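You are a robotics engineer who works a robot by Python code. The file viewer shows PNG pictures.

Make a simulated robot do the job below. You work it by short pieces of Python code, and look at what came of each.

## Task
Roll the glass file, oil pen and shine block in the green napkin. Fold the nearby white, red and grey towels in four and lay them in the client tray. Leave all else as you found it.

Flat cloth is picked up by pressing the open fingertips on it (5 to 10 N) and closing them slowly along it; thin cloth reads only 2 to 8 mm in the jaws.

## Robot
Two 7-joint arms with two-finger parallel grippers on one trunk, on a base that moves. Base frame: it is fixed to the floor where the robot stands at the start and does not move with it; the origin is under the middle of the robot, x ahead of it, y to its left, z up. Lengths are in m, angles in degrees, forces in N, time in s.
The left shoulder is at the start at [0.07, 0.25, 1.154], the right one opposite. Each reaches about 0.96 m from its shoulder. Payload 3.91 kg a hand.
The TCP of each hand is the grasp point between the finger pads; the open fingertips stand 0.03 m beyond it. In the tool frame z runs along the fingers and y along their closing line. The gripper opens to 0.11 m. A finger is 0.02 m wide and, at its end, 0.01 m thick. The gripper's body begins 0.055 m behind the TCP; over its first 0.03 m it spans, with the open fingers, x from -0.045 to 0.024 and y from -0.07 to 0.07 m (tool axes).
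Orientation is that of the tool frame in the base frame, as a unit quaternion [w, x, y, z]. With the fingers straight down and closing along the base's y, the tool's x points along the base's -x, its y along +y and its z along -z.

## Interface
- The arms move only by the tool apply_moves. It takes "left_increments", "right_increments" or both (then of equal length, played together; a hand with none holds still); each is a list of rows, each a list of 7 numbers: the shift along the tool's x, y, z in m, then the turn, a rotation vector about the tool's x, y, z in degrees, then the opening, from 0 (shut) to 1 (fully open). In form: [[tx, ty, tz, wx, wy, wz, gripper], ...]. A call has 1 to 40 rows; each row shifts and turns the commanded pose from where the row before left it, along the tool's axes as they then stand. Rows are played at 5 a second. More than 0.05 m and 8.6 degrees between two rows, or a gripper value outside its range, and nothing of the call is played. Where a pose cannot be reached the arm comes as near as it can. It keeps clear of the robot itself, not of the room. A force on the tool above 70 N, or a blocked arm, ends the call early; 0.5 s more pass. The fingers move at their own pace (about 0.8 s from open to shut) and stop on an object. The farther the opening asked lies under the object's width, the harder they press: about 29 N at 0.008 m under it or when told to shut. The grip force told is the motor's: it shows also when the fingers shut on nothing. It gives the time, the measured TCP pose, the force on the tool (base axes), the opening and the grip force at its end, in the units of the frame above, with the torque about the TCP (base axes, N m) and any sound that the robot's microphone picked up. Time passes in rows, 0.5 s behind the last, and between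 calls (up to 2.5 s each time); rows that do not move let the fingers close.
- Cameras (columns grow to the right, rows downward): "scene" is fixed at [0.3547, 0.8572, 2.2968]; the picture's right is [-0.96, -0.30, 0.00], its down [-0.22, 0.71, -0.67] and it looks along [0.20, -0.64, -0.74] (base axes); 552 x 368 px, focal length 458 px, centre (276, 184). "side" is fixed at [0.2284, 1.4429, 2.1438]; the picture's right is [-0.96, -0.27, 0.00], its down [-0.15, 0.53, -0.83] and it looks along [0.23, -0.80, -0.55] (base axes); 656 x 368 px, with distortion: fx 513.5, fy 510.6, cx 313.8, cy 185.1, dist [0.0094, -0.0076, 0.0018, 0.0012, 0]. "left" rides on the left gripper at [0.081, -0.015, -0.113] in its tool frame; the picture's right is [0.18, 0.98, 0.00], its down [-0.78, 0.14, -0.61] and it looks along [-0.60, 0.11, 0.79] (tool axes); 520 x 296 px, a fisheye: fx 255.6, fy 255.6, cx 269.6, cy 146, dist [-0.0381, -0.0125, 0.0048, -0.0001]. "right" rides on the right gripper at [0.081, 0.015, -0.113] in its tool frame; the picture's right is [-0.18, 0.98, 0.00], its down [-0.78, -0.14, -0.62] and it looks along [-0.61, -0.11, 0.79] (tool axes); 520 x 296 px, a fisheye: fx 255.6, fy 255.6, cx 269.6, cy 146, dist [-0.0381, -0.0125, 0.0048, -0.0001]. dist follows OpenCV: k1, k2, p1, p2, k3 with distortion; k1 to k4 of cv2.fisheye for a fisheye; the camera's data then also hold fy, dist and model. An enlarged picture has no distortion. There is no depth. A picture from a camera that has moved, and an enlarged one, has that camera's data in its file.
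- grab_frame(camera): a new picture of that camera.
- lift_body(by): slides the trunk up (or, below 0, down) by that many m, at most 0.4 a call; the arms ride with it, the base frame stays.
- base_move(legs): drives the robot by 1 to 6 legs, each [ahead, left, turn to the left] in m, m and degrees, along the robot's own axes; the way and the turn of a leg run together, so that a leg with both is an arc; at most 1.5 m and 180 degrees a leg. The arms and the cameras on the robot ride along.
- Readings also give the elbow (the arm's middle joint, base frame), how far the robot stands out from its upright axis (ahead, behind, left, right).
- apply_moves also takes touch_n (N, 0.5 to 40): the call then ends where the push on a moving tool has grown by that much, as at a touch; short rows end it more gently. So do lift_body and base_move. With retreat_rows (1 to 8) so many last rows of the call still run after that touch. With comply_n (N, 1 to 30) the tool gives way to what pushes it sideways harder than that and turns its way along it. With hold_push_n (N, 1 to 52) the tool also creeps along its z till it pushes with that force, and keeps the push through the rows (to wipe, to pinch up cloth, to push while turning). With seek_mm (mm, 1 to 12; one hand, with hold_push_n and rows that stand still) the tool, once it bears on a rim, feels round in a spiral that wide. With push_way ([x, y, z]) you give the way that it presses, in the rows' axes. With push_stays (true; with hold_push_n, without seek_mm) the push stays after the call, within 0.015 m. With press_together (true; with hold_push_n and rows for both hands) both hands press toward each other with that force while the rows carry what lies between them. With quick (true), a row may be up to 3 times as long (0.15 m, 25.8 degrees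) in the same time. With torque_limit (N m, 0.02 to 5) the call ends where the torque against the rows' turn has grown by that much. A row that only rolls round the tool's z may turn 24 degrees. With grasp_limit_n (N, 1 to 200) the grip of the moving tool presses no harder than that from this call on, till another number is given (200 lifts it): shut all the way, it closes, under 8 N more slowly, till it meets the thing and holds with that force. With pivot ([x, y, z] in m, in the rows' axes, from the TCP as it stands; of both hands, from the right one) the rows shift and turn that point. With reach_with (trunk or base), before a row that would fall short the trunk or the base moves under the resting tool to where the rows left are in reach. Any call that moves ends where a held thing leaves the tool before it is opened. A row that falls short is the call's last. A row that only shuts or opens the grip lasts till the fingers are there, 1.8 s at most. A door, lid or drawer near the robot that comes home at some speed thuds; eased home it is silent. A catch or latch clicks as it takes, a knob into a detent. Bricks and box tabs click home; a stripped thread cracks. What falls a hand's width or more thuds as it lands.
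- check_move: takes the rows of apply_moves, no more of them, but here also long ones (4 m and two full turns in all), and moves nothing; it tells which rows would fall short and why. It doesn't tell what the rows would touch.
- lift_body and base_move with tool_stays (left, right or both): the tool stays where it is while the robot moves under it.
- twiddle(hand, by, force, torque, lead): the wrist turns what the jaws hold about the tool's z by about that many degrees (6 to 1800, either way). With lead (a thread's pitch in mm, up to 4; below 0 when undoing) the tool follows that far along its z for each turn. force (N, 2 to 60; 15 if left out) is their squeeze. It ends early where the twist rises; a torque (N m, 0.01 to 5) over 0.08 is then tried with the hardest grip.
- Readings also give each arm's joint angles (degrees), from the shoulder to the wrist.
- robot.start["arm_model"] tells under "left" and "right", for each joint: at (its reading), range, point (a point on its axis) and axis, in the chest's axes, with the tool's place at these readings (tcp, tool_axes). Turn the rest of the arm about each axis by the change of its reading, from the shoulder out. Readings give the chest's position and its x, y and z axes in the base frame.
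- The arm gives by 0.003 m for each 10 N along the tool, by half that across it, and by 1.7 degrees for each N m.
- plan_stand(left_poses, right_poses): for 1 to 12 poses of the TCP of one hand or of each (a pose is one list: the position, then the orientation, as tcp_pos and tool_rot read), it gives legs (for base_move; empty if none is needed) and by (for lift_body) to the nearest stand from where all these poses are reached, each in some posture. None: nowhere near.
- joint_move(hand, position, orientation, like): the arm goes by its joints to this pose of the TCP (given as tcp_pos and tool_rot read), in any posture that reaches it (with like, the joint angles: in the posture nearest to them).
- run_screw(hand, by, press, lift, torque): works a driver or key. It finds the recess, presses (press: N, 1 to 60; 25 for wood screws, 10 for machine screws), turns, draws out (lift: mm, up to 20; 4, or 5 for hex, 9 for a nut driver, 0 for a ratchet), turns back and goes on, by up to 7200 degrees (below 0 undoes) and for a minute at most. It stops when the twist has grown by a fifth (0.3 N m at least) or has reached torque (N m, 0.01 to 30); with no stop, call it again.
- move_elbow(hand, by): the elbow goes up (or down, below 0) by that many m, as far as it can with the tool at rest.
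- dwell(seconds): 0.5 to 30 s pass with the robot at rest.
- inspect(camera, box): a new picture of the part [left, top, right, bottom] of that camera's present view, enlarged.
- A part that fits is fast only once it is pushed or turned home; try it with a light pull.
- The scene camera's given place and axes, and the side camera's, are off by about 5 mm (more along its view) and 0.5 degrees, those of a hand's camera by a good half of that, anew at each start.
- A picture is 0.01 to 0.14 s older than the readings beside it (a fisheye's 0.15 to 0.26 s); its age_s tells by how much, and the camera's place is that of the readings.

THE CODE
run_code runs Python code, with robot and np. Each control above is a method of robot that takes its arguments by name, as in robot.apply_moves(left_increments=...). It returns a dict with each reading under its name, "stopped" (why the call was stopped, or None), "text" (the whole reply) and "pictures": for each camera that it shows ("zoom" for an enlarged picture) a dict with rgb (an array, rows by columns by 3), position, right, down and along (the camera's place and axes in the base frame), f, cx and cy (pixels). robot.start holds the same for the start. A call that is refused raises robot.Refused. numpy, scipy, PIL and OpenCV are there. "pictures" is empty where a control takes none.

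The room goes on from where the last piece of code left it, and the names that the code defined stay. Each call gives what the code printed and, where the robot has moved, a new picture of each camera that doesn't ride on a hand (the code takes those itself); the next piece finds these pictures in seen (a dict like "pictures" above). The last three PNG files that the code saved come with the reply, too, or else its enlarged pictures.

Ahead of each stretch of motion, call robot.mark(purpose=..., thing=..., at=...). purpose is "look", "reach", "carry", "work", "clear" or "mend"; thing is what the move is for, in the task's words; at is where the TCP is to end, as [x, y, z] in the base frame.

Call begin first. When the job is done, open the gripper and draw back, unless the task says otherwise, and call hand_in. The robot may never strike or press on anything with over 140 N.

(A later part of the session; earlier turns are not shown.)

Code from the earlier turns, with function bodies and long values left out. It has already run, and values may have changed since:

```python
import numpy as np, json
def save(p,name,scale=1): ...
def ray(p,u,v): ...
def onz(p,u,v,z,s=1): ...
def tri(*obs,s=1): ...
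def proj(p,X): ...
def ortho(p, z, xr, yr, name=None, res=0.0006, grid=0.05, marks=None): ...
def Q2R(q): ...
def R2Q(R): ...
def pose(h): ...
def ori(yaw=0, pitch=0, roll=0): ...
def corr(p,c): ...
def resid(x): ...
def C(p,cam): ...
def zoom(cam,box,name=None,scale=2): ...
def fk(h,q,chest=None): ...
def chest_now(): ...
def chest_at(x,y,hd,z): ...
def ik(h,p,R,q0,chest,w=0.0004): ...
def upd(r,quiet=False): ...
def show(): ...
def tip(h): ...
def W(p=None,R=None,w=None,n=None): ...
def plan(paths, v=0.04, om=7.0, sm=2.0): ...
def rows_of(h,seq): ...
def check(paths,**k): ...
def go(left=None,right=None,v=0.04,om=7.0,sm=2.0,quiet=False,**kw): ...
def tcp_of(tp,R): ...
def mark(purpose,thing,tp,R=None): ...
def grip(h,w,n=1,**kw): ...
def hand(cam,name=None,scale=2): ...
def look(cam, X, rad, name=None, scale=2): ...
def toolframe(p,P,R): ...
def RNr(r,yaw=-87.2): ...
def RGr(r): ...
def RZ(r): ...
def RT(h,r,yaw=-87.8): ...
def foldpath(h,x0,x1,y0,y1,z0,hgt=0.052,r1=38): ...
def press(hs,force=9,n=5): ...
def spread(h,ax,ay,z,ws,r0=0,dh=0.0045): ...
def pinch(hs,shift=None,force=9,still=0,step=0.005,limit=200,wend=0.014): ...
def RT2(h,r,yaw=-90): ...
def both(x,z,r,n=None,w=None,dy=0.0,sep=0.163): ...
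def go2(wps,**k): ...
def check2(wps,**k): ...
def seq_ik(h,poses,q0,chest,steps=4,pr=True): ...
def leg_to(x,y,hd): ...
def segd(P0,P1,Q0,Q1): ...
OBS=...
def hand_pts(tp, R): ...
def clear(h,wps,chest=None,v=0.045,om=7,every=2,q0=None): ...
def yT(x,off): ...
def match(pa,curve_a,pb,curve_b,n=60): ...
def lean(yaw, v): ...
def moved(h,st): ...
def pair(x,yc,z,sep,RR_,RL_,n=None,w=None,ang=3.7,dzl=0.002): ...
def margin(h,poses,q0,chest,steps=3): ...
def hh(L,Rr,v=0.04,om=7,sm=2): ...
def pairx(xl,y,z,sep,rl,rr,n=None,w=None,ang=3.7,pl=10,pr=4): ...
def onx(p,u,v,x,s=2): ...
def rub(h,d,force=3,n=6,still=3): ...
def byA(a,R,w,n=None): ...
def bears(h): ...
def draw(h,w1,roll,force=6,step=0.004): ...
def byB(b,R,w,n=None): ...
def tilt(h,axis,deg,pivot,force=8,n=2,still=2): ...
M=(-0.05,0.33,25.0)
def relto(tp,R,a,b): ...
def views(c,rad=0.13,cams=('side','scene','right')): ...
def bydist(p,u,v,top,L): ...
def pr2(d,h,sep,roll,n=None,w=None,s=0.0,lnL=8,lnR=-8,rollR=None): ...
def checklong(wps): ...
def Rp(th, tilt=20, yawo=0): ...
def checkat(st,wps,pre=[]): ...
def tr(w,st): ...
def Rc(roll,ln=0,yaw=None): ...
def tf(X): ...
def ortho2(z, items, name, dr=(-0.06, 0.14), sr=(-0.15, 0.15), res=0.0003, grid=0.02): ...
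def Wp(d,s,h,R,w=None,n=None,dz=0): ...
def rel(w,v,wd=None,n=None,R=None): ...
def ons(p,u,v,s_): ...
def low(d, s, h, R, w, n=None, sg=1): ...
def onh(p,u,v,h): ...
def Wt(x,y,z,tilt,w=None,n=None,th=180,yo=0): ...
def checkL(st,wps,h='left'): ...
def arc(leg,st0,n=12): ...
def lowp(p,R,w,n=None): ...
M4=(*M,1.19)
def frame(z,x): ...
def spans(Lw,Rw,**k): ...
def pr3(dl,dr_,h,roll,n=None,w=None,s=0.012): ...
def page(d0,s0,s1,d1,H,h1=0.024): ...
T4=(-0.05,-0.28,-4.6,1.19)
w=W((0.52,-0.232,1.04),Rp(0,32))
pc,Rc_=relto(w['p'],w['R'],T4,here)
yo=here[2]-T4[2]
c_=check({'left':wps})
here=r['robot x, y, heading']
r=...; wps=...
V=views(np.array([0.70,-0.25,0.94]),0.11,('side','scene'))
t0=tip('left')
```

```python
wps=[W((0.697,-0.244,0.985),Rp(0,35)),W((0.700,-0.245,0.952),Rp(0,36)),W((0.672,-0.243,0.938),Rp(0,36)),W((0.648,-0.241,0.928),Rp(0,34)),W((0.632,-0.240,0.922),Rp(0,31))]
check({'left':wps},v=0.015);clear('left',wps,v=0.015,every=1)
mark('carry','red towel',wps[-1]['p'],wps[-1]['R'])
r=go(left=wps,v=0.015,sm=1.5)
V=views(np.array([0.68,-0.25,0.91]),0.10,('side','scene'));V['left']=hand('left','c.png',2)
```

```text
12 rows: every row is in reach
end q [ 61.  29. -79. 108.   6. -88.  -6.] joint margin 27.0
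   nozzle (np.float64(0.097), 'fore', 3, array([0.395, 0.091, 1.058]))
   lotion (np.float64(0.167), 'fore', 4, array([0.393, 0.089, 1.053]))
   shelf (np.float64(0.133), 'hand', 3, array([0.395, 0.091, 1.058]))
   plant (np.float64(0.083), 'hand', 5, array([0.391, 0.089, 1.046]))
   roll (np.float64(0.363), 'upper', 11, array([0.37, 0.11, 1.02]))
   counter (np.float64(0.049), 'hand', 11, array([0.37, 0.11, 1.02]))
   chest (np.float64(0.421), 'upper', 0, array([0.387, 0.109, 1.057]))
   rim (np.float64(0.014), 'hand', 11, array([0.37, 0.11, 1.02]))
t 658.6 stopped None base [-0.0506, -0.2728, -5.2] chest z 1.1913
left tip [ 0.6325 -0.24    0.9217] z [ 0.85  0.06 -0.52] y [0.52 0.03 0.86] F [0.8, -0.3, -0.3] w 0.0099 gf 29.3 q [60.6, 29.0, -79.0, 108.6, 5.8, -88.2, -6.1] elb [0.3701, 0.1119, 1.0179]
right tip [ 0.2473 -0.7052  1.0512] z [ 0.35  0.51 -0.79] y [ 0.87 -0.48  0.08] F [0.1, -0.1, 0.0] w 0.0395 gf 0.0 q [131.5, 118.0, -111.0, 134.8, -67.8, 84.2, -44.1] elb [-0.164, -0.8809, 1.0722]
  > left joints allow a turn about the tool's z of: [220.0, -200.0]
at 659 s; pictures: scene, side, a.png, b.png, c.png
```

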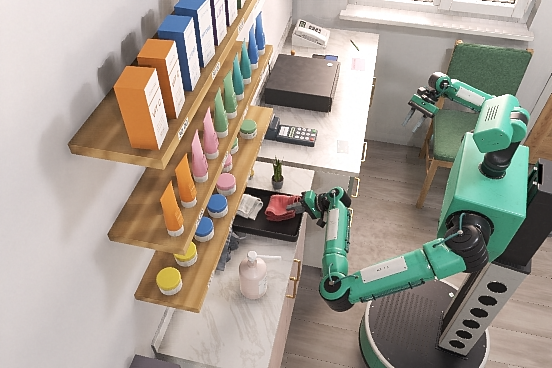

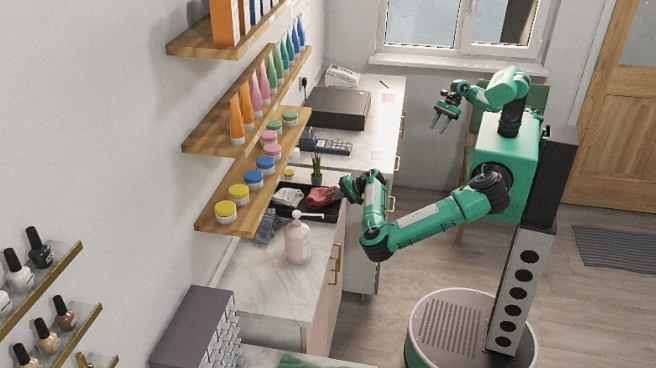

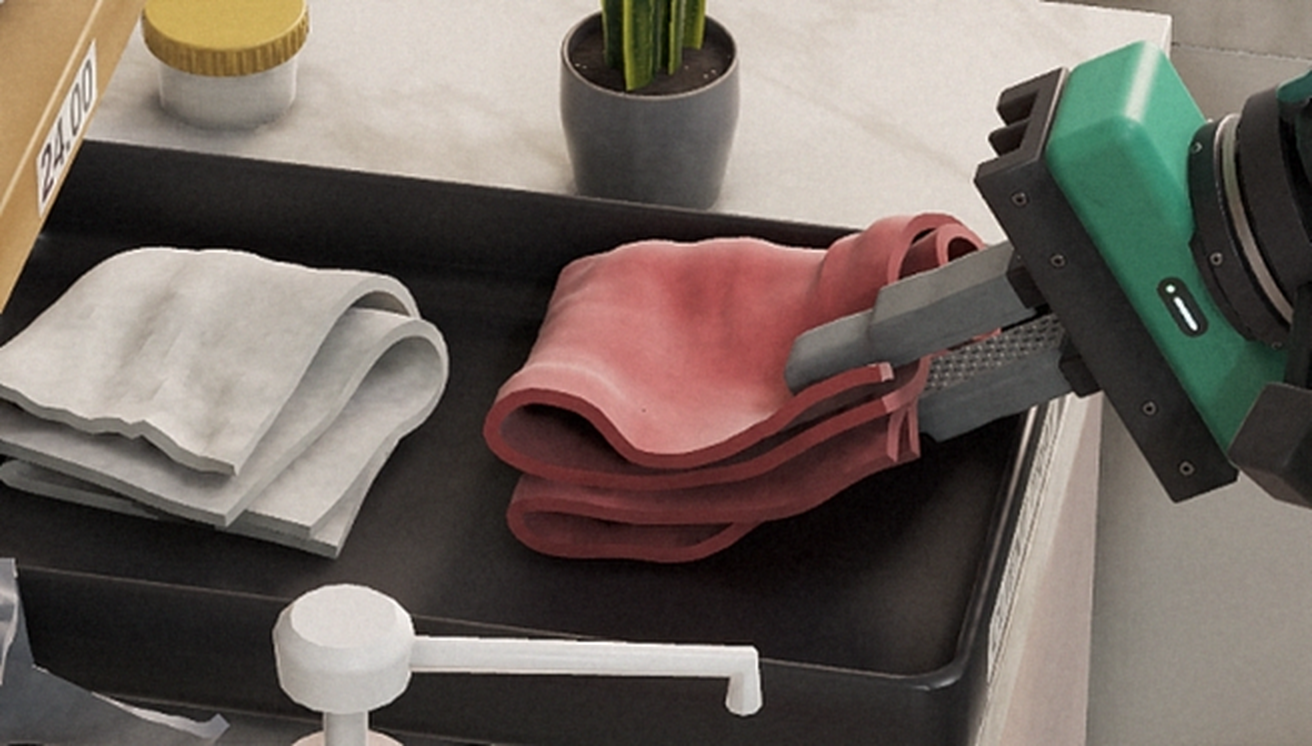

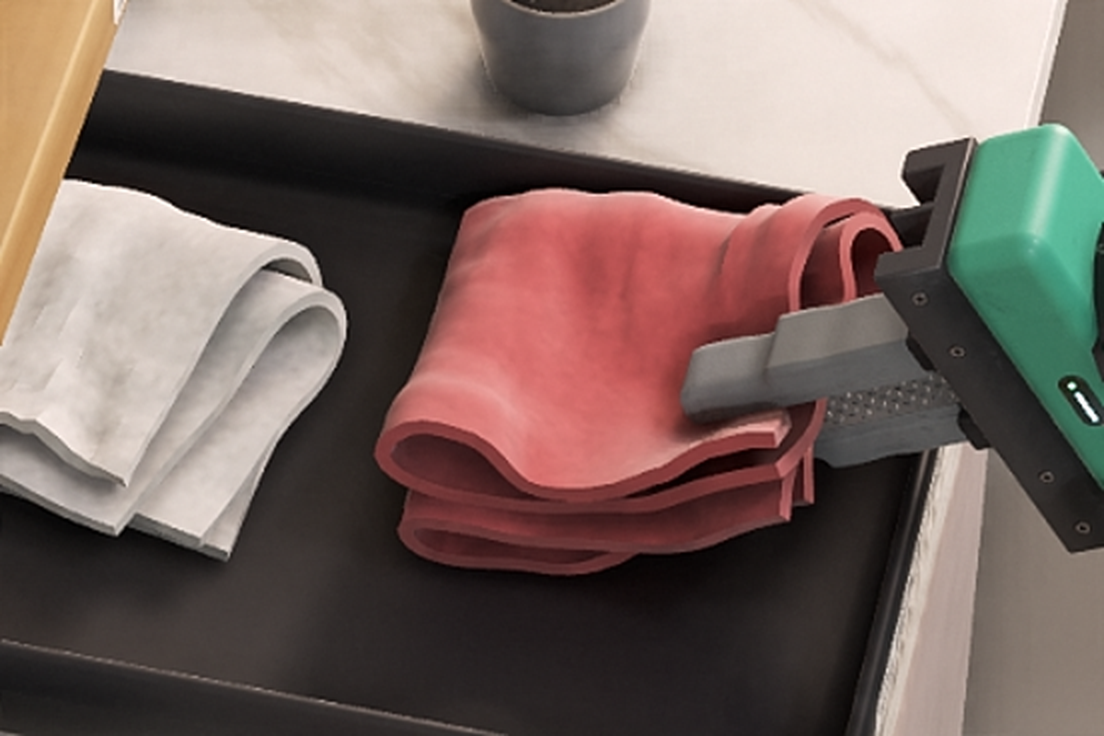

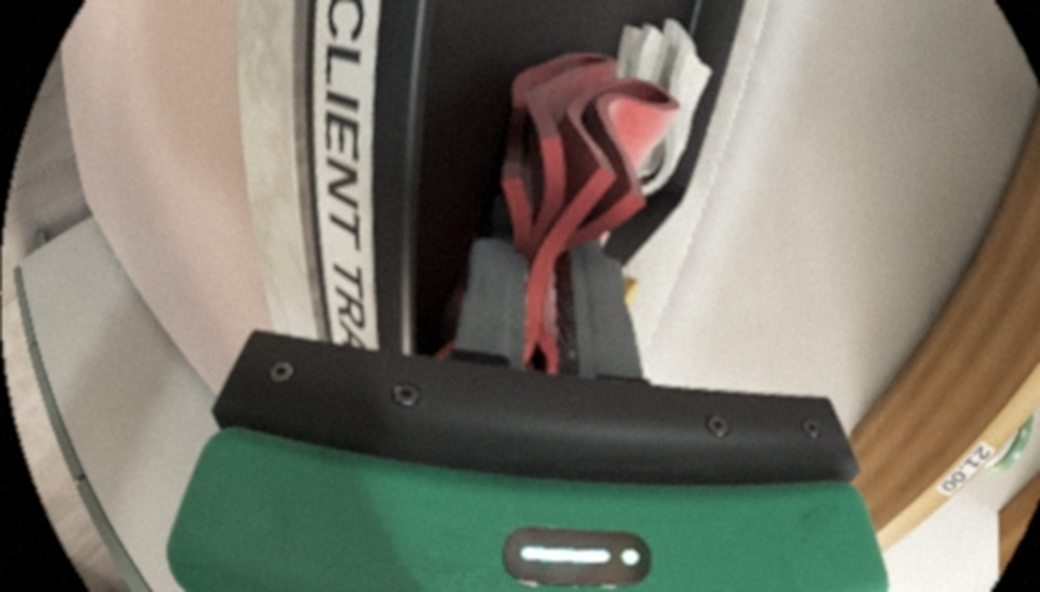

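```python
p,R=pose('left');q=tip('left')+R.apply([0,-0.005,0]);Ra=Rp(0,31)
wps=[lowp(q,Ra,0.034,2),lowp(q+[-0.003,0.058,0.0],Ra,0.04,6),lowp(q+[0.0,0.075,0.05],Rp(0,38),0.04,3)]
check({'left':wps},v=0.02,sm=1)
mark('clear','red towel',wps[-1]['p'],wps[-1]['R'])
r=go(left=wps,v=0.02,sm=1)
V=views(np.array([0.68,-0.25,0.91]),0.10,('side','scene'));V['left']=hand('left','c.png',2)
```

```text
12 rows: every row is in reach
t 661.6 stopped None base [-0.0507, -0.2728, -5.2] chest z 1.1913
left tip [ 0.6415 -0.1641  0.9844] z [ 0.79  0.05 -0.61] y [0.61 0.04 0.8 ] F [0.0, -0.2, 0.3] w 0.0411 gf 0.1 q [65.7, 39.3, -71.9, 114.1, 22.1, -87.6, -13.4] elb [0.3569, 0.176, 1.0648]
right tip [ 0.2474 -0.7052  1.0512] z [ 0.35  0.51 -0.79] y [ 0.87 -0.48  0.08] F [0.1, 0.0, 0.0] w 0.0395 gf 0.2 q [131.5, 118.0, -111.1, 134.7, -67.8, 84.2, -44.2] elb [-0.164, -0.8809, 1.0722]
  > left joints allow a turn about the tool's z of: [210.0, -230.0]
at 662 s; pictures: scene, side, a.png, b.png, c.png
```

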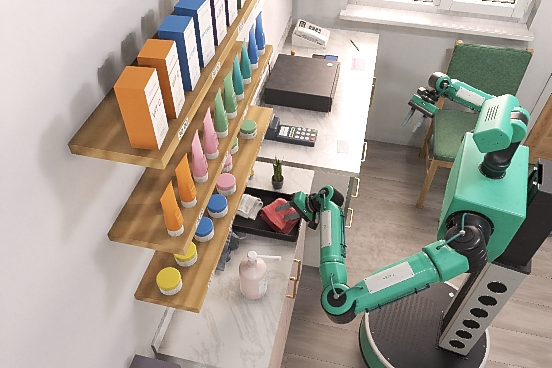

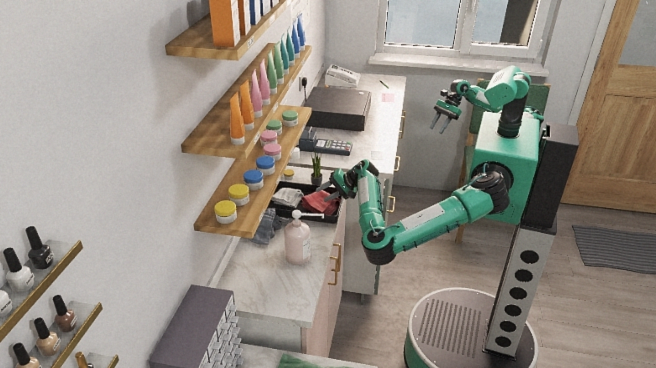

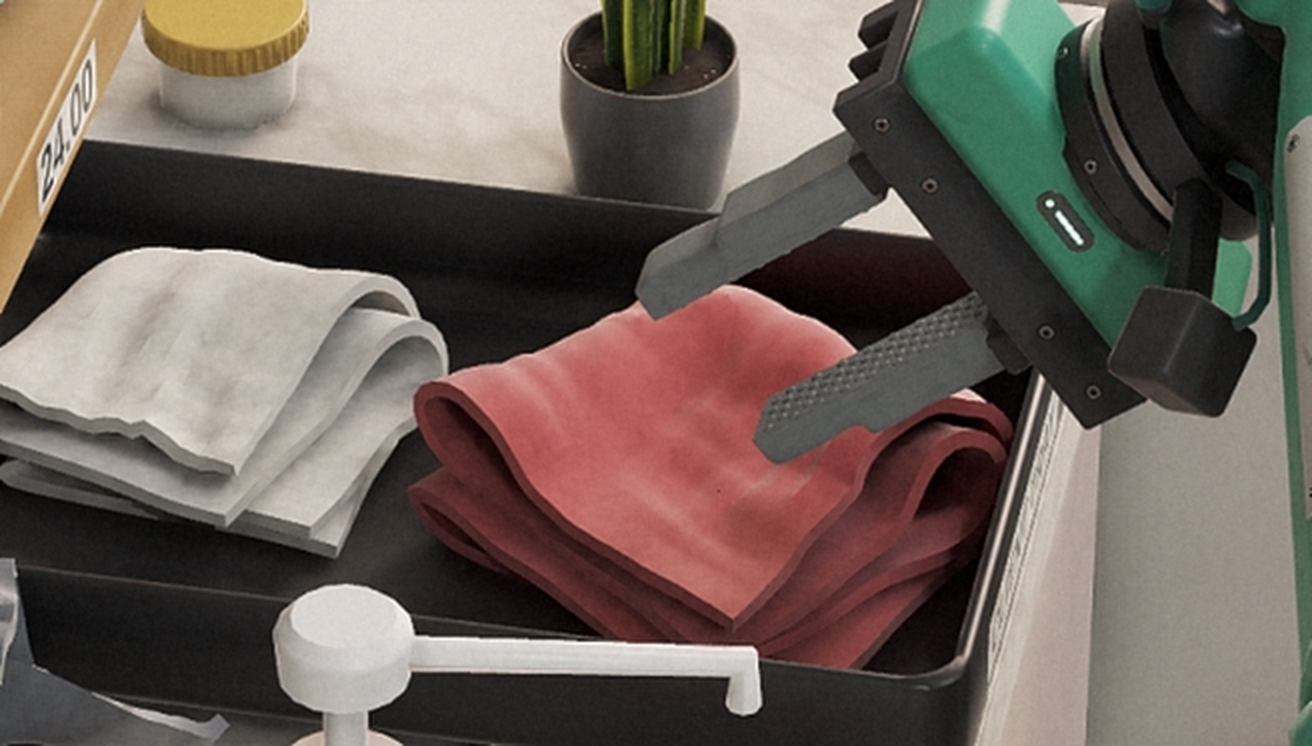

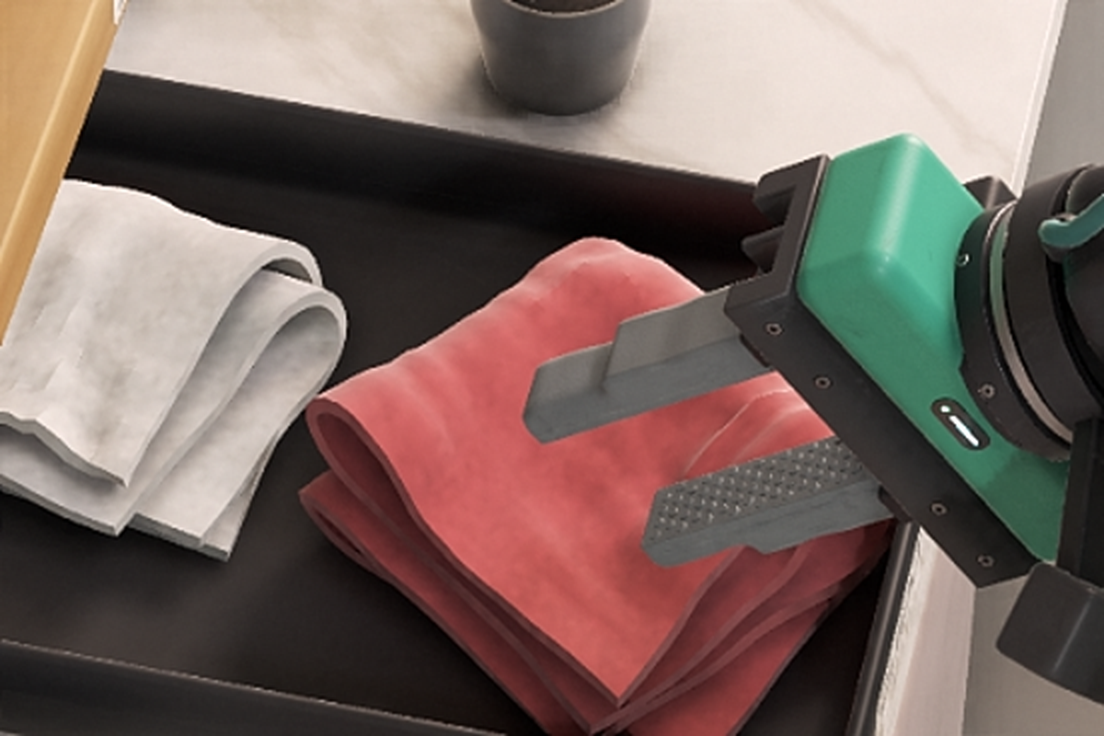

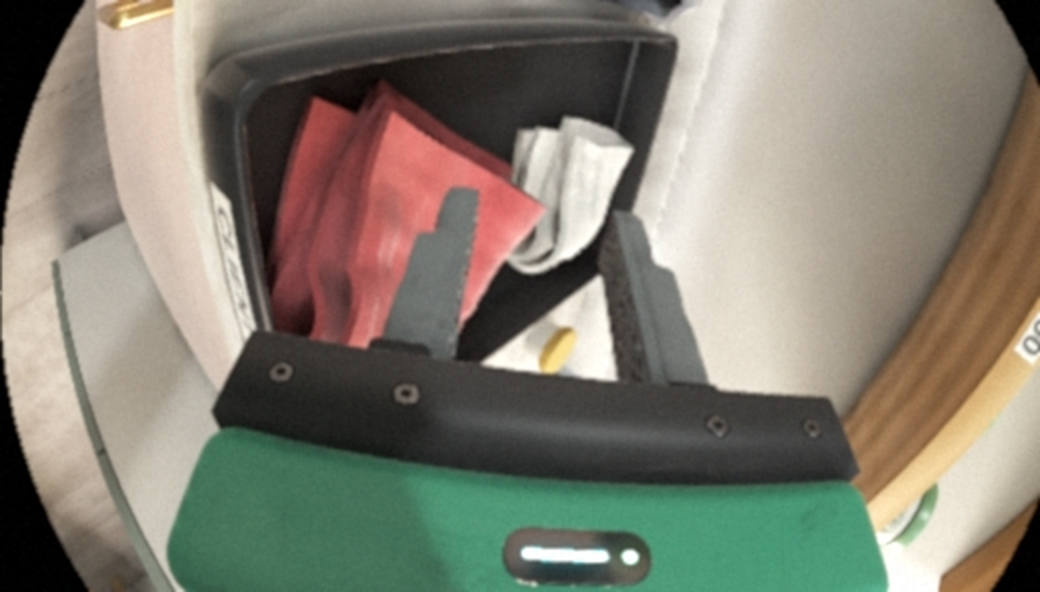

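```python
V=views(np.array([0.635,-0.175,0.90]),0.06,('side','scene'));V['left']=zoom('left',[110,15,290,175],'c.png',2)
```

```text
at 662 s; pictures: a.png, b.png, c.png
```

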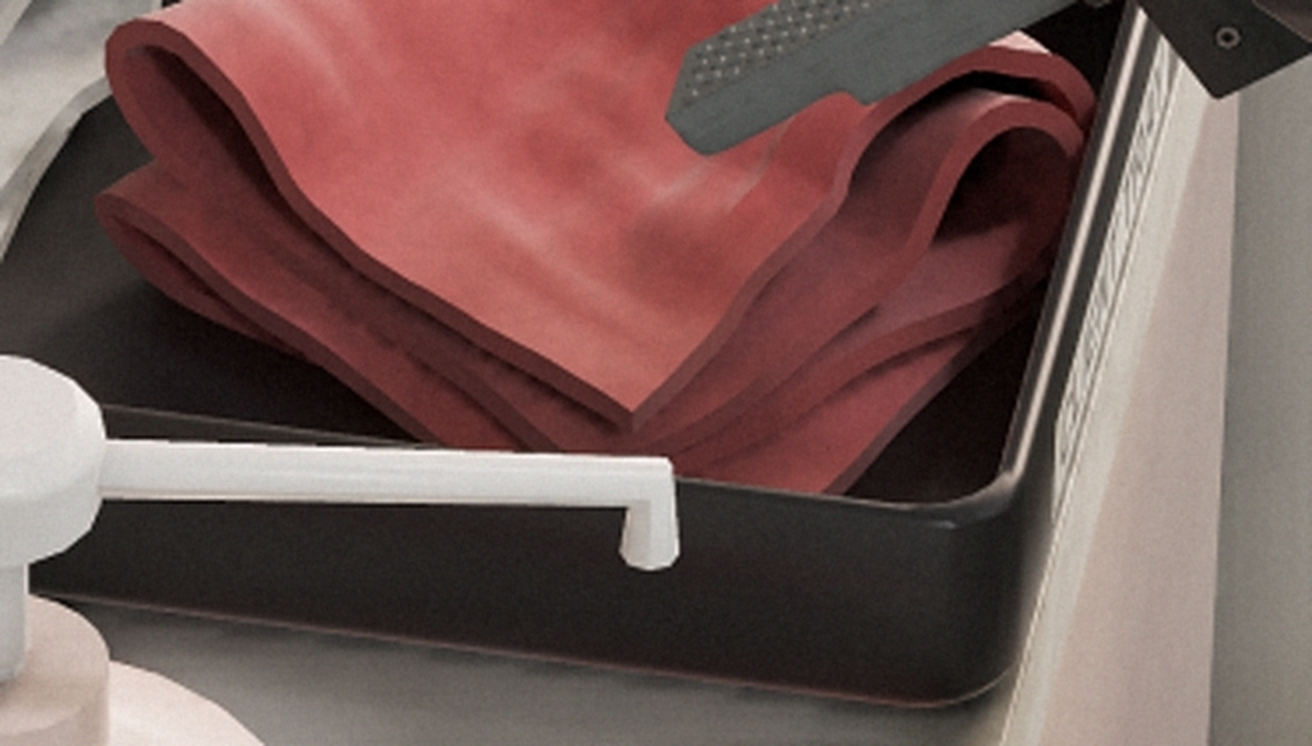

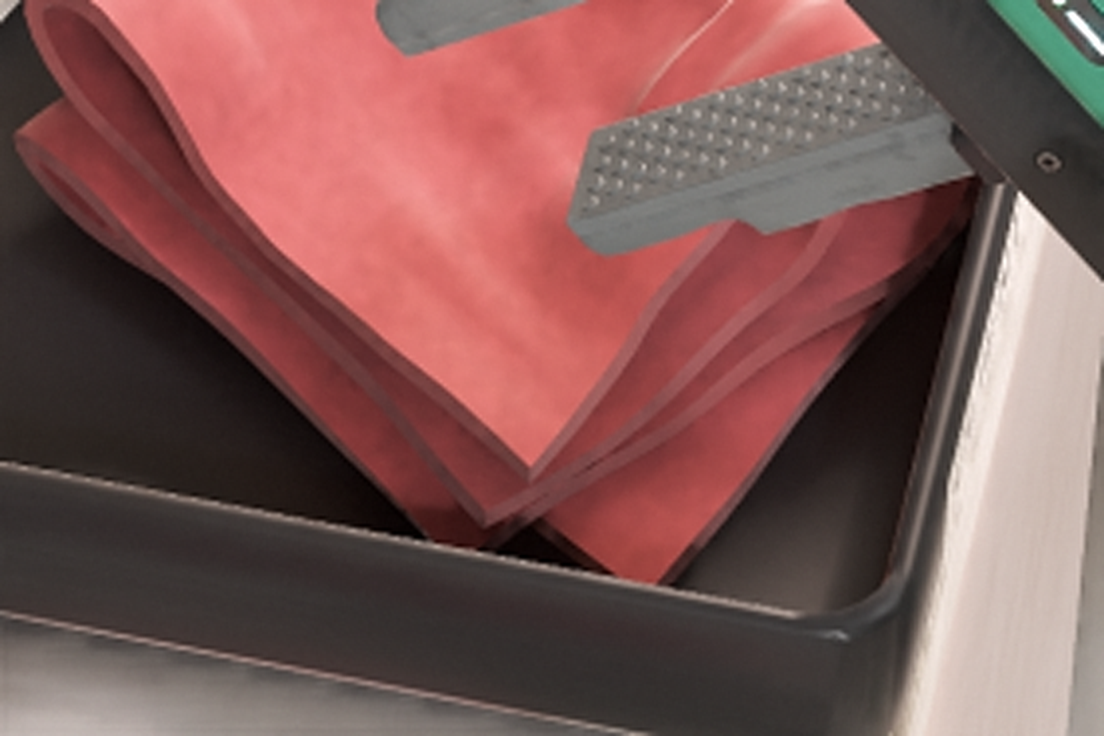

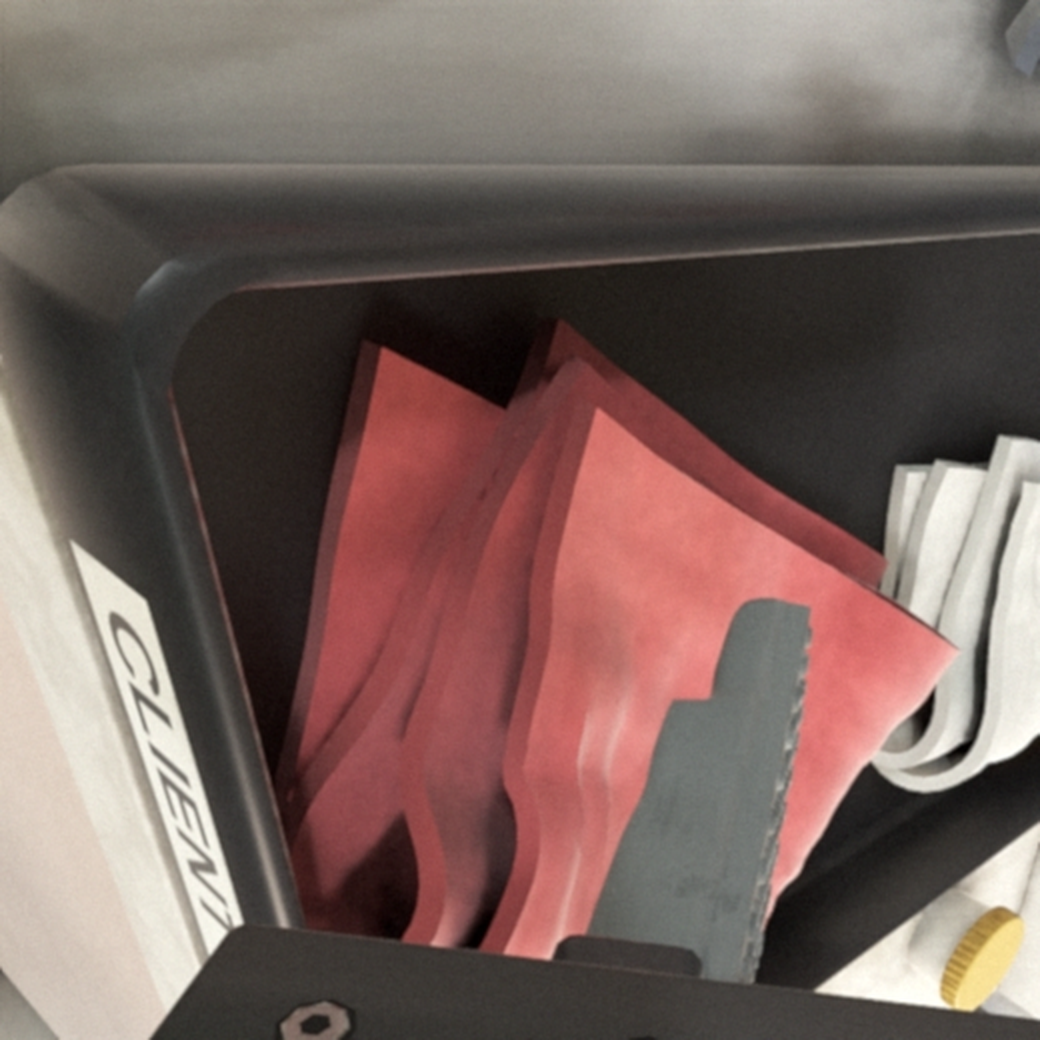

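```python
k1=tri((V['side'],633,411),(V['scene'],531,466),(V['left'],597,408),s=2);print(k1)
k2=tri((V['scene'],487,514),(V['left'],581,361),s=2);print(k2)
k3=onz(V['left'],561,320,0.894,2);print(k3)
k4=onz(V['left'],381,346,0.891,2);print(k4)
K=[k1[0],k2[0],k3,k4];print(np.array([[np.linalg.norm(a-b) for a in K] for b in K]).round(3))
print('far loop top',tri((V['side'],130,20),(V['left'],958,648),s=2),'lower',tri((V['side'],95,200),(V['scene'],15,135),s=2))
```

```text
(array([ 0.6342, -0.1478,  0.9145]), [0.0002, 0.0003, 0.0005])
(array([ 0.6405, -0.1446,  0.903 ]), [0.0002, 0.0002])
[ 0.6435 -0.141   0.894 ]
[ 0.6132 -0.1453  0.891 ]
[[0.    0.013 0.023 0.032]
 [0.013 0.    0.01  0.03 ]
 [0.023 0.01  0.    0.031]
 [0.032 0.03  0.031 0.   ]]
far loop top (array([ 0.7351, -0.2079,  0.9309]), [0.001, 0.001]) lower (array([ 0.7388, -0.1994,  0.8987]), [0.0001, 0.0001])
at 662 s; pictures: none, as the robot has not moved
```

```python
V=views(np.array([0.775,-0.06,0.905]),0.06,('side','scene'));V['left']=zoom('left',[290,0,400,30],'c.png',2)
```

```text
at 662 s; pictures: a.png, b.png, c.png
```

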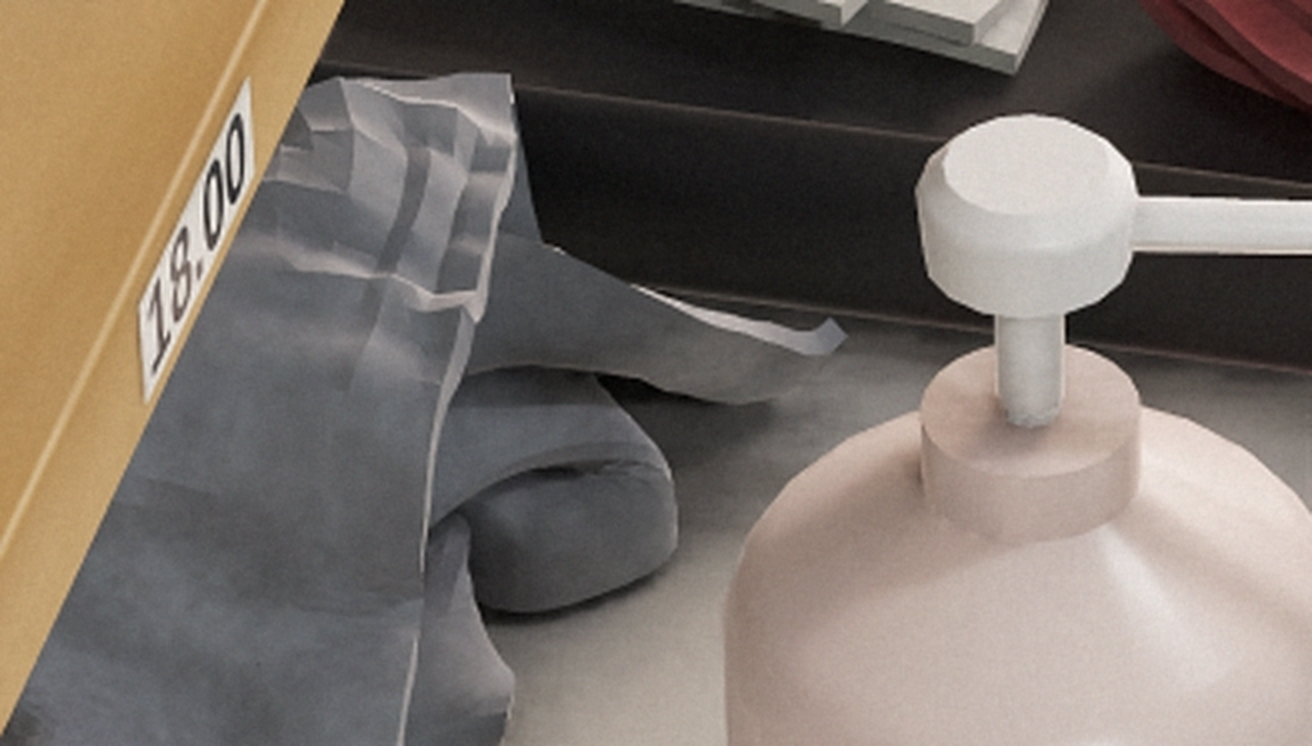

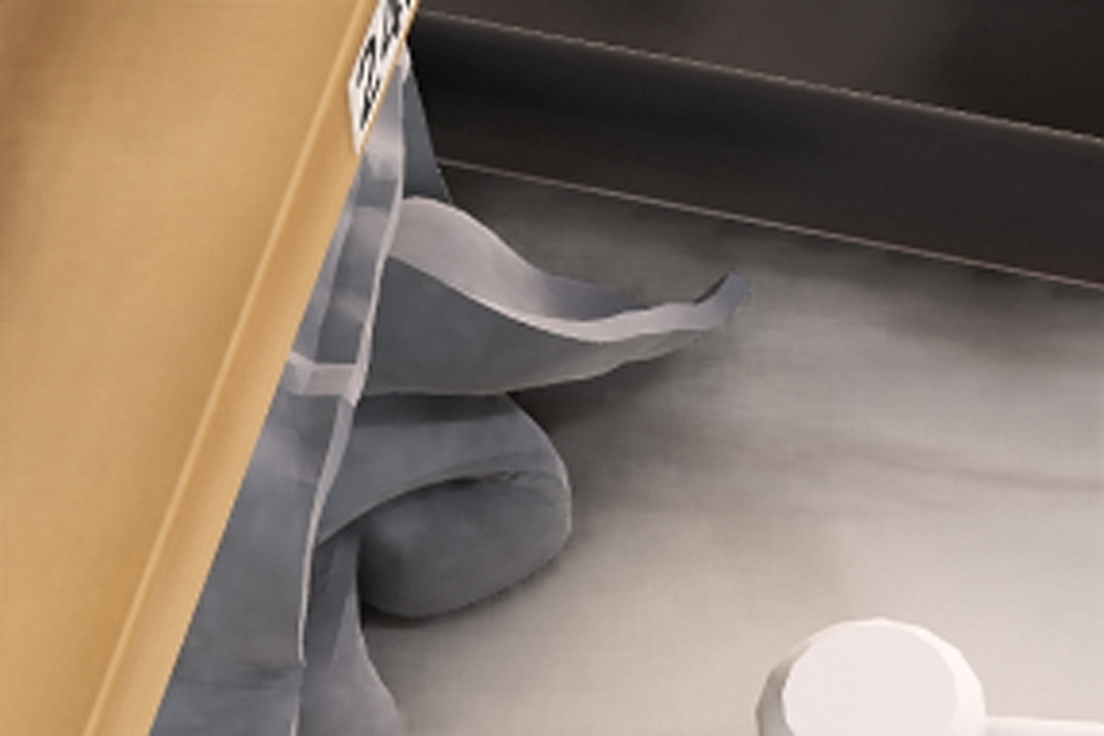

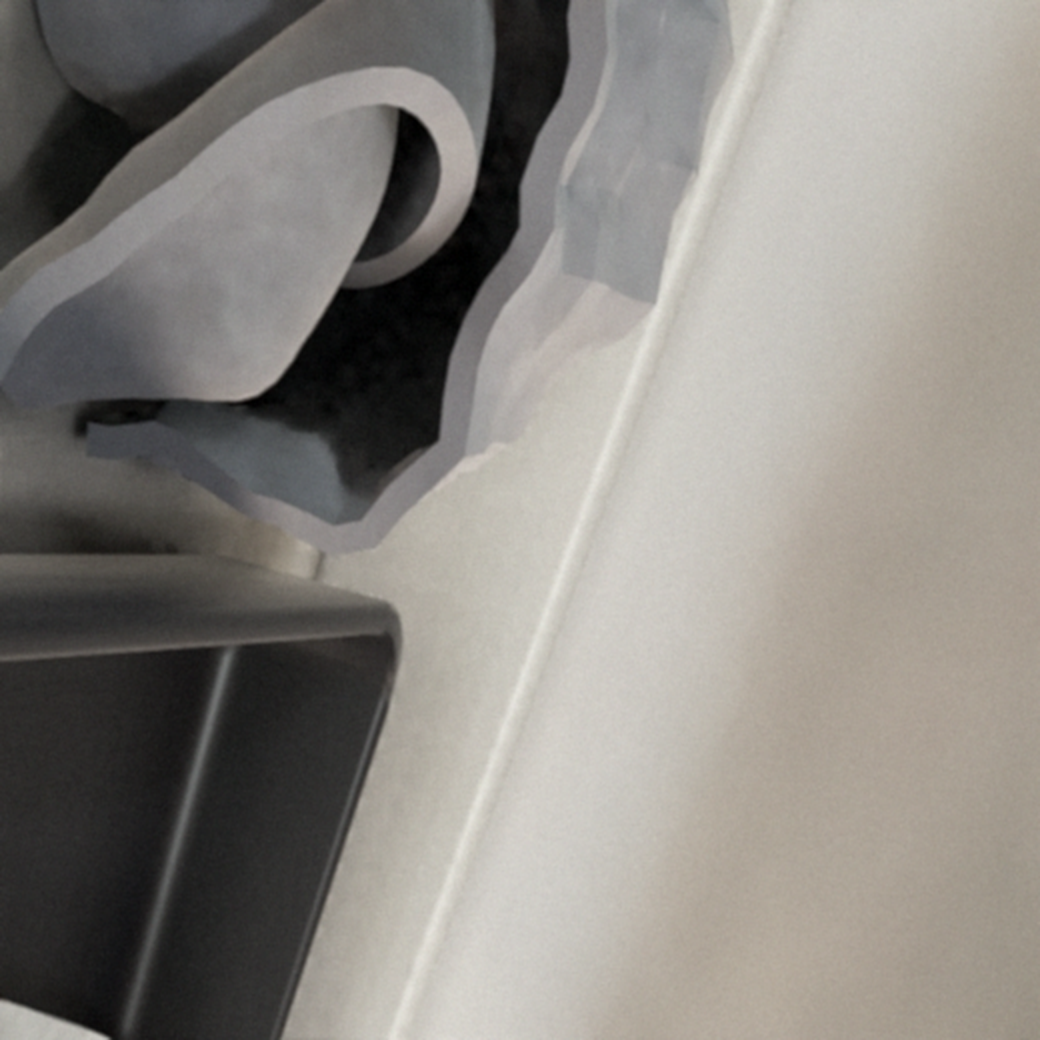

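```python
p_=hand('left');print(proj(p_,np.array([[0.755,-0.0875,0.9]])))
V['left']=zoom('left',[255,0,375,20],'c.png',2)
print(proj(V['left'],np.array([[0.755,-0.0875,0.9]]))*2)
```

```text
[[285.7919  -7.352 ]]
[[249.5481 391.4477]]
at 662 s; pictures: c.png
```

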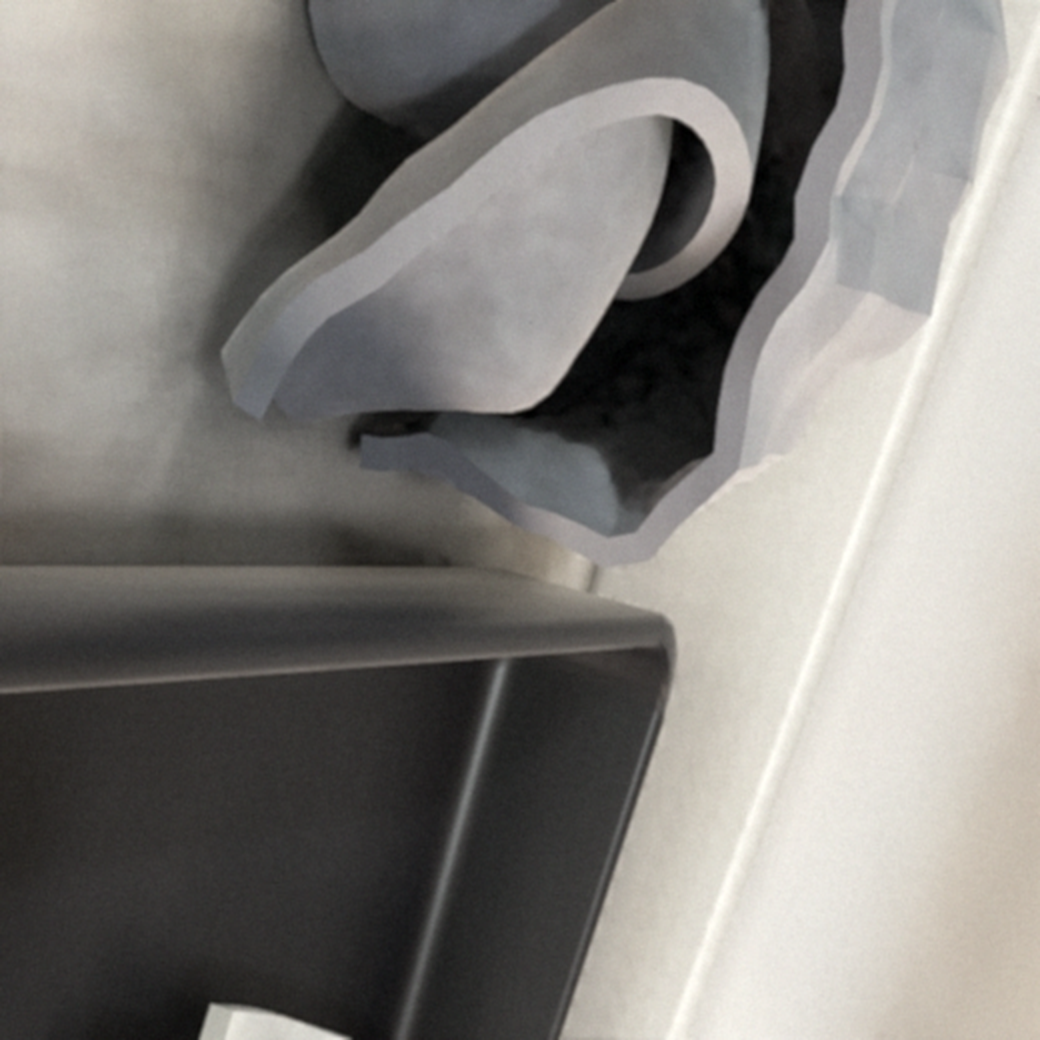

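```python
g2=tri((V['side'],840,327),(V['scene'],742,279),(V['left'],248,412),s=2);print('G2',g2)
UL=[(248,412),(272,345),(315,305),(370,270),(440,215),(520,150),(590,108),(660,95),(715,120),(733,180)]
print('upper (scene)');u1=match(V['scene'],[(712,312),(670,318),(620,328),(570,328),(520,312),(470,290),(420,262)],V['left'],UL)
print('upper (side)');u2=match(V['side'],[(815,345),(770,335),(720,317),(670,300),(620,281),(560,252)],V['left'],UL)
print('lower outline');l1=match(V['side'],[(815,365),(775,398),(730,403),(690,395),(650,383)],V['scene'],[(745,300),(720,330),(660,355),(600,378),(520,392),(420,395)])
print('far side');match(V['scene'],[(640,298),(590,282),(540,270),(480,222),(430,198)],V['left'],[(290,418),(380,411),(450,412),(520,412),(550,392),(590,330),(630,270),(660,200)]);
```

```text
G2 (array([ 0.7554, -0.0896,  0.8996]), [0.0008, 0.0005, 0.0004])
upper (scene)
(712, 312) [271. 349.] (array([ 0.7577, -0.0823,  0.8999]), [0.0, 0.0])
(670, 318) [564. 124.] (array([ 0.7536, -0.0558,  0.9348]), [0.0, 0.0])
(620, 328) [564. 124.] (array([ 0.7618, -0.0546,  0.9305]), [0.0, 0.0])
(570, 328) [615. 103.] (array([ 0.7688, -0.0508,  0.9327]), [0.0001, 0.0001])
(520, 312) [670.  99.] (array([ 0.7762, -0.0487,  0.9361]), [0.0003, 0.0003])
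(470, 290) [717. 126.] (array([ 0.7845, -0.0488,  0.9391]), [0.0001, 0.0001])
(420, 262) [730. 169.] (array([ 0.7939, -0.0515,  0.9387]), [0.0003, 0.0003])
upper (side)
(815, 345) [271. 349.] (array([ 0.7575, -0.0823,  0.9   ]), [0.0001, 0.0001])
(770, 335) [357. 278.] (array([ 0.7619, -0.0729,  0.9078]), [0.0001, 0.0001])
(720, 317) [490. 174.] (array([ 0.7658, -0.0599,  0.9205]), [0.0, 0.0])
(670, 300) [593. 107.] (array([ 0.7712, -0.0513,  0.929 ]), [0.0002, 0.0002])
(620, 281) [659.  95.] (array([ 0.7784, -0.0481,  0.9336]), [0.0002, 0.0002])
(560, 252) [717. 126.] (array([ 0.7886, -0.0483,  0.9374]), [0.0001, 0.0001])
lower outline
(815, 365) [712. 333.] (array([ 0.7568, -0.0799,  0.8976]), [0.0001, 0.0001])
(775, 398) [674. 349.] (array([ 0.7646, -0.0816,  0.8878]), [0.0001, 0.0001])
(730, 403) [630. 367.] (array([ 0.7694, -0.0736,  0.8917]), [0.0002, 0.0002])
(690, 395) [585. 381.] (array([ 0.7726, -0.0629,  0.9007]), [0.0, 0.0])
(650, 383) [544. 388.] (array([ 0.7761, -0.0542,  0.9089]), [0.0002, 0.0002])
far side
(640, 298) [290. 418.] (array([ 0.7726, -0.0875,  0.8942]), [0.0019, 0.0019])
(590, 282) [290. 418.] (array([ 0.7817, -0.0888,  0.8901]), [0.0, 0.0])
(540, 270) [340. 414.] (array([ 0.7895, -0.0866,  0.8933]), [0.0001, 0.0001])
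(480, 222) [599. 317.] (array([ 0.791 , -0.069 ,  0.9283]), [0.0, 0.0])
(430, 198) [521. 411.] (array([ 0.8049, -0.0805,  0.9142]), [0.0001, 0.0001])
at 662 s; pictures: none, as the robot has not moved
```

```python
G2=g2[0];upv=np.array([0.29,0.69,0.66]);upv/=np.linalg.norm(upv)
zz=np.array([0.60,0.38,-0.68]);zz-=upv*(zz@upv);Rg=frame(zz,upv);print(Rg.as_matrix().round(2))
E=np.array([0.7605,-0.0765,0.905])   # on the upper edge, 1.5 cm from the corner
G=W(E+Rg.apply([0,0,0.018]),Rg,0.03);print(G['p'])
for sx in(-1,1):
    for sy in(-1,1): print((G['p']+Rg.apply([sx*.01,sy*.024,0])).round(4),(G['p']+Rg.apply([(-.045,0,.024)[sx+1],sy*.07,-0.085])).round(3))
Rw=[W((0.36,-0.56,1.09),ori(-95,-25,14)),W((0.54,-0.33,1.09),ori(-78,-15,22)),W((0.68,-0.16,1.01),Rg,0.04),rel(G,[0,0,-0.065],0.04)]
Lw=[W((0.52,-0.13,1.04),Rp(0,50,-10)),W((0.40,-0.06,1.08),ori(-95,40,20)),W((0.36,-0.04,1.07),ori(-98,62,4)),W((0.36,-0.04,1.06),ori(-98,66,0))]
check({'left':Lw,'right':Rw+[G]});hh(Lw,Rw);clear('right',Rw+[G]);clear('left',Lw)
```

```text
[[ 0.29  0.73  0.61]
 [ 0.69 -0.6   0.4 ]
 [ 0.66  0.31 -0.68]]
[ 0.7716 -0.0694  0.8927]
[ 0.751  -0.0618  0.8787] [ 0.655 -0.092  0.899]
[ 0.7863 -0.0908  0.8935] [ 0.758 -0.176  0.943]
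[ 0.7568 -0.048   0.8919] [ 0.675 -0.044  0.945]
[ 0.7921 -0.077   0.9067] [ 0.778 -0.129  0.988]
25 rows: every row is in reach
hand-hand clearance (np.float64(0.215), 17)
end q [  76.  -23.  -90.   25. -114.   35.   -7.] joint margin 0.0
   nozzle (np.float64(0.118), 'hand', 22, array([ 0.358, -0.393,  1.105]))
   lotion (np.float64(0.088), 'hand', 22, array([ 0.358, -0.393,  1.105]))
   shelf (np.float64(0.066), 'hand', 18, array([ 0.391, -0.535,  1.234]))
   plant (np.float64(0.105), 'hand', 16, array([ 0.378, -0.599,  1.281]))
   roll (np.float64(0.545), 'hand', 22, array([ 0.358, -0.393,  1.105]))
   counter (np.float64(0.082), 'hand', 22, array([ 0.358, -0.393,  1.105]))
   chest (np.float64(0.488), 'hand', 22, array([ 0.358, -0.393,  1.105]))
   rim (np.float64(0.063), 'hand', 20, array([ 0.384, -0.454,  1.167]))
end q [ 57.  93. -65. 123. 154. -61. -85.] joint margin 7.0
   nozzle (np.float64(0.112), 'fore', 0, array([0.353, 0.18 , 1.069]))
   lotion (np.float64(0.168), 'hand', 0, array([0.353, 0.18 , 1.069]))
   shelf (np.float64(0.166), 'hand', 0, array([0.353, 0.18 , 1.069]))
   plant (np.float64(0.191), 'hand', 0, array([0.353, 0.18 , 1.069]))
   roll (np.float64(0.33), 'upper', 4, array([0.301, 0.256, 1.112]))
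   counter (np.float64(0.111), 'hand', 0, array([0.353, 0.18 , 1.069]))
   chest (np.float64(0.398), 'upper', 2, array([0.334, 0.215, 1.091]))
   rim (np.float64(0.081), 'hand', 0, array([0.353, 0.18 , 1.069]))
at 662 s; pictures: scene, side
```

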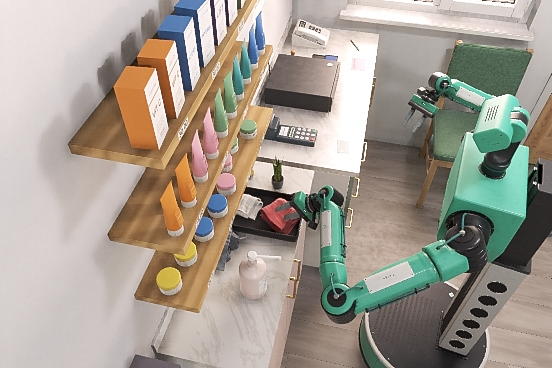

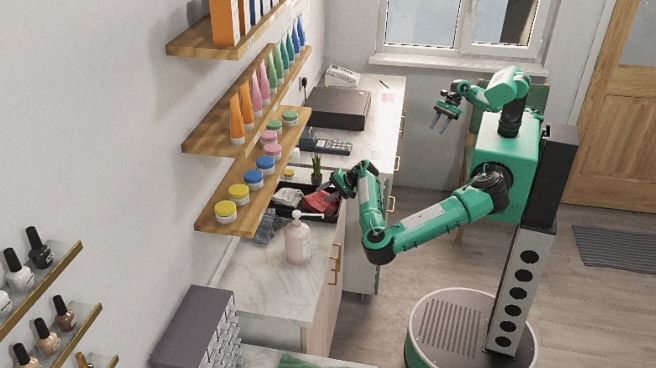

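```python
E=np.array([0.7632,-0.0685,0.913])
G=W(E+Rg.apply([0,0.005,0.018]),Rg,0.024);print(G['p'])
RwM=[W((0.49,-0.05,1.07),ori(-82,-25,14)),W((0.62,-0.14,1.04),ori(-75,-25,20)),W((0.695,-0.12,0.985),Rg,0.034),rel(G,[0,0,-0.06],0.03)]
checkL(M4,RwM+[G],'right')
waitL=tr(W((0.43,0.46,1.04),ori(-84,66,0),0.04),M4);print(waitL['p'])
Lw=[W((0.54,-0.22,1.04),Rp(0,48,-10)),W((0.46,-0.34,1.05),ori(-105,45,20)),waitL]
check({'left':Lw});clear('left',Lw);hh(Lw,[W()])
```

```text
[ 0.7779 -0.0644  0.9023]
(-0.05, 0.33, 25.0, 1.19) every row is in reach
[ 0.4295 -0.4019  1.0413]
18 rows: every row is in reach
end q [ 48.  20. -44. 103. 101. -75. -45.] joint margin 18.0
   nozzle (np.float64(0.114), 'fore', 0, array([0.357, 0.173, 1.068]))
   lotion (np.float64(0.173), 'hand', 0, array([0.357, 0.173, 1.068]))
   shelf (np.float64(0.166), 'hand', 0, array([0.357, 0.173, 1.068]))
   plant (np.float64(0.178), 'hand', 17, array([0.344, 0.058, 0.95 ]))
   roll (np.float64(0.339), 'upper', 12, array([0.35 , 0.12 , 0.994]))
   counter (np.float64(0.111), 'hand', 0, array([0.357, 0.173, 1.068]))
   chest (np.float64(0.401), 'upper', 2, array([0.37 , 0.161, 1.084]))
   rim (np.float64(0.081), 'hand', 0, array([0.357, 0.173, 1.068]))
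hand-hand clearance (np.float64(0.338), 17)
at 662 s; pictures: scene, side
```

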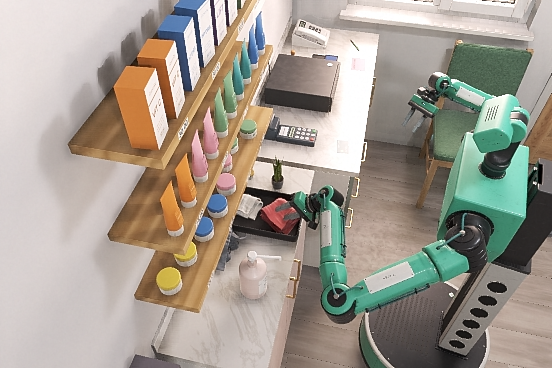

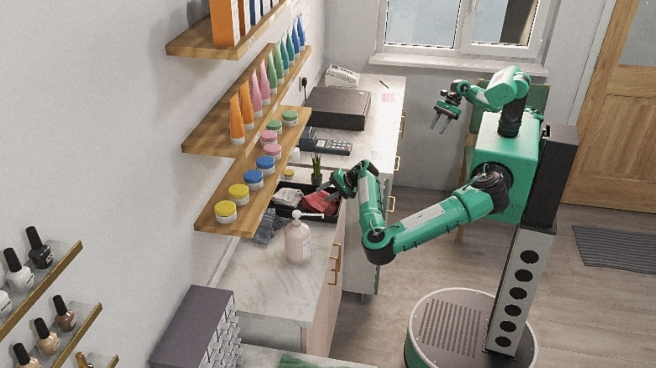

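```python
def drive_clear(tp,R,goal):
    out=[]
    for st in arc(leg_to(*goal[:3]),here,16):
        p_,R_=relto(tp,R,here,st);A_,B_,rr=OBS['nozzle']
        out.append(min(segd(c,c,A_,B_)-rr-r_ for c,r_ in hand_pts(p_,R_)))
    print(np.round(out,3))
for x in (0.43,0.40):
    waitL=tr(W((x,0.46,1.04),ori(-84,66,0),0.04),M4);drive_clear(waitL['p'],waitL['R'],M)
print(OBS)
```

```text
[ 0.249  0.194  0.14   0.088  0.041  0.012  0.007 -0.001  0.02   0.061
  0.089  0.13   0.178  0.229  0.282  0.335  0.389]
[0.241 0.188 0.136 0.088 0.049 0.031 0.021 0.025 0.044 0.08  0.116 0.152
 0.197 0.245 0.296 0.348 0.4  ]
{'nozzle': ((0.571, 0.075, 1.08), (0.662, 0.095, 1.085), 0.015), 'lotion': ((0.662, 0.095, 0.9), (0.662, 0.095, 1.0), 0.045), 'shelf': ((0.71, 0.37, 1.19), (0.77, -0.48, 1.19), 0.015), 'plant': ((0.721, -0.38, 0.9), (0.721, -0.38, 1.04), 0.025), 'roll': ((0.385, 0.49, 0.772), (0.6, 0.485, 0.772), 0.032), 'counter': ((0.54, 0.38, 0.87), (0.59, -0.5, 0.87), 0.012), 'chest': ((0.72, 0.47, 1.01), (0.7, 0.745, 1.01), 0.012), 'rim': ((0.567, -0.13, 0.915), (0.581, -0.325, 0.915), 0.004)}
at 662 s; pictures: none, as the robot has not moved
```

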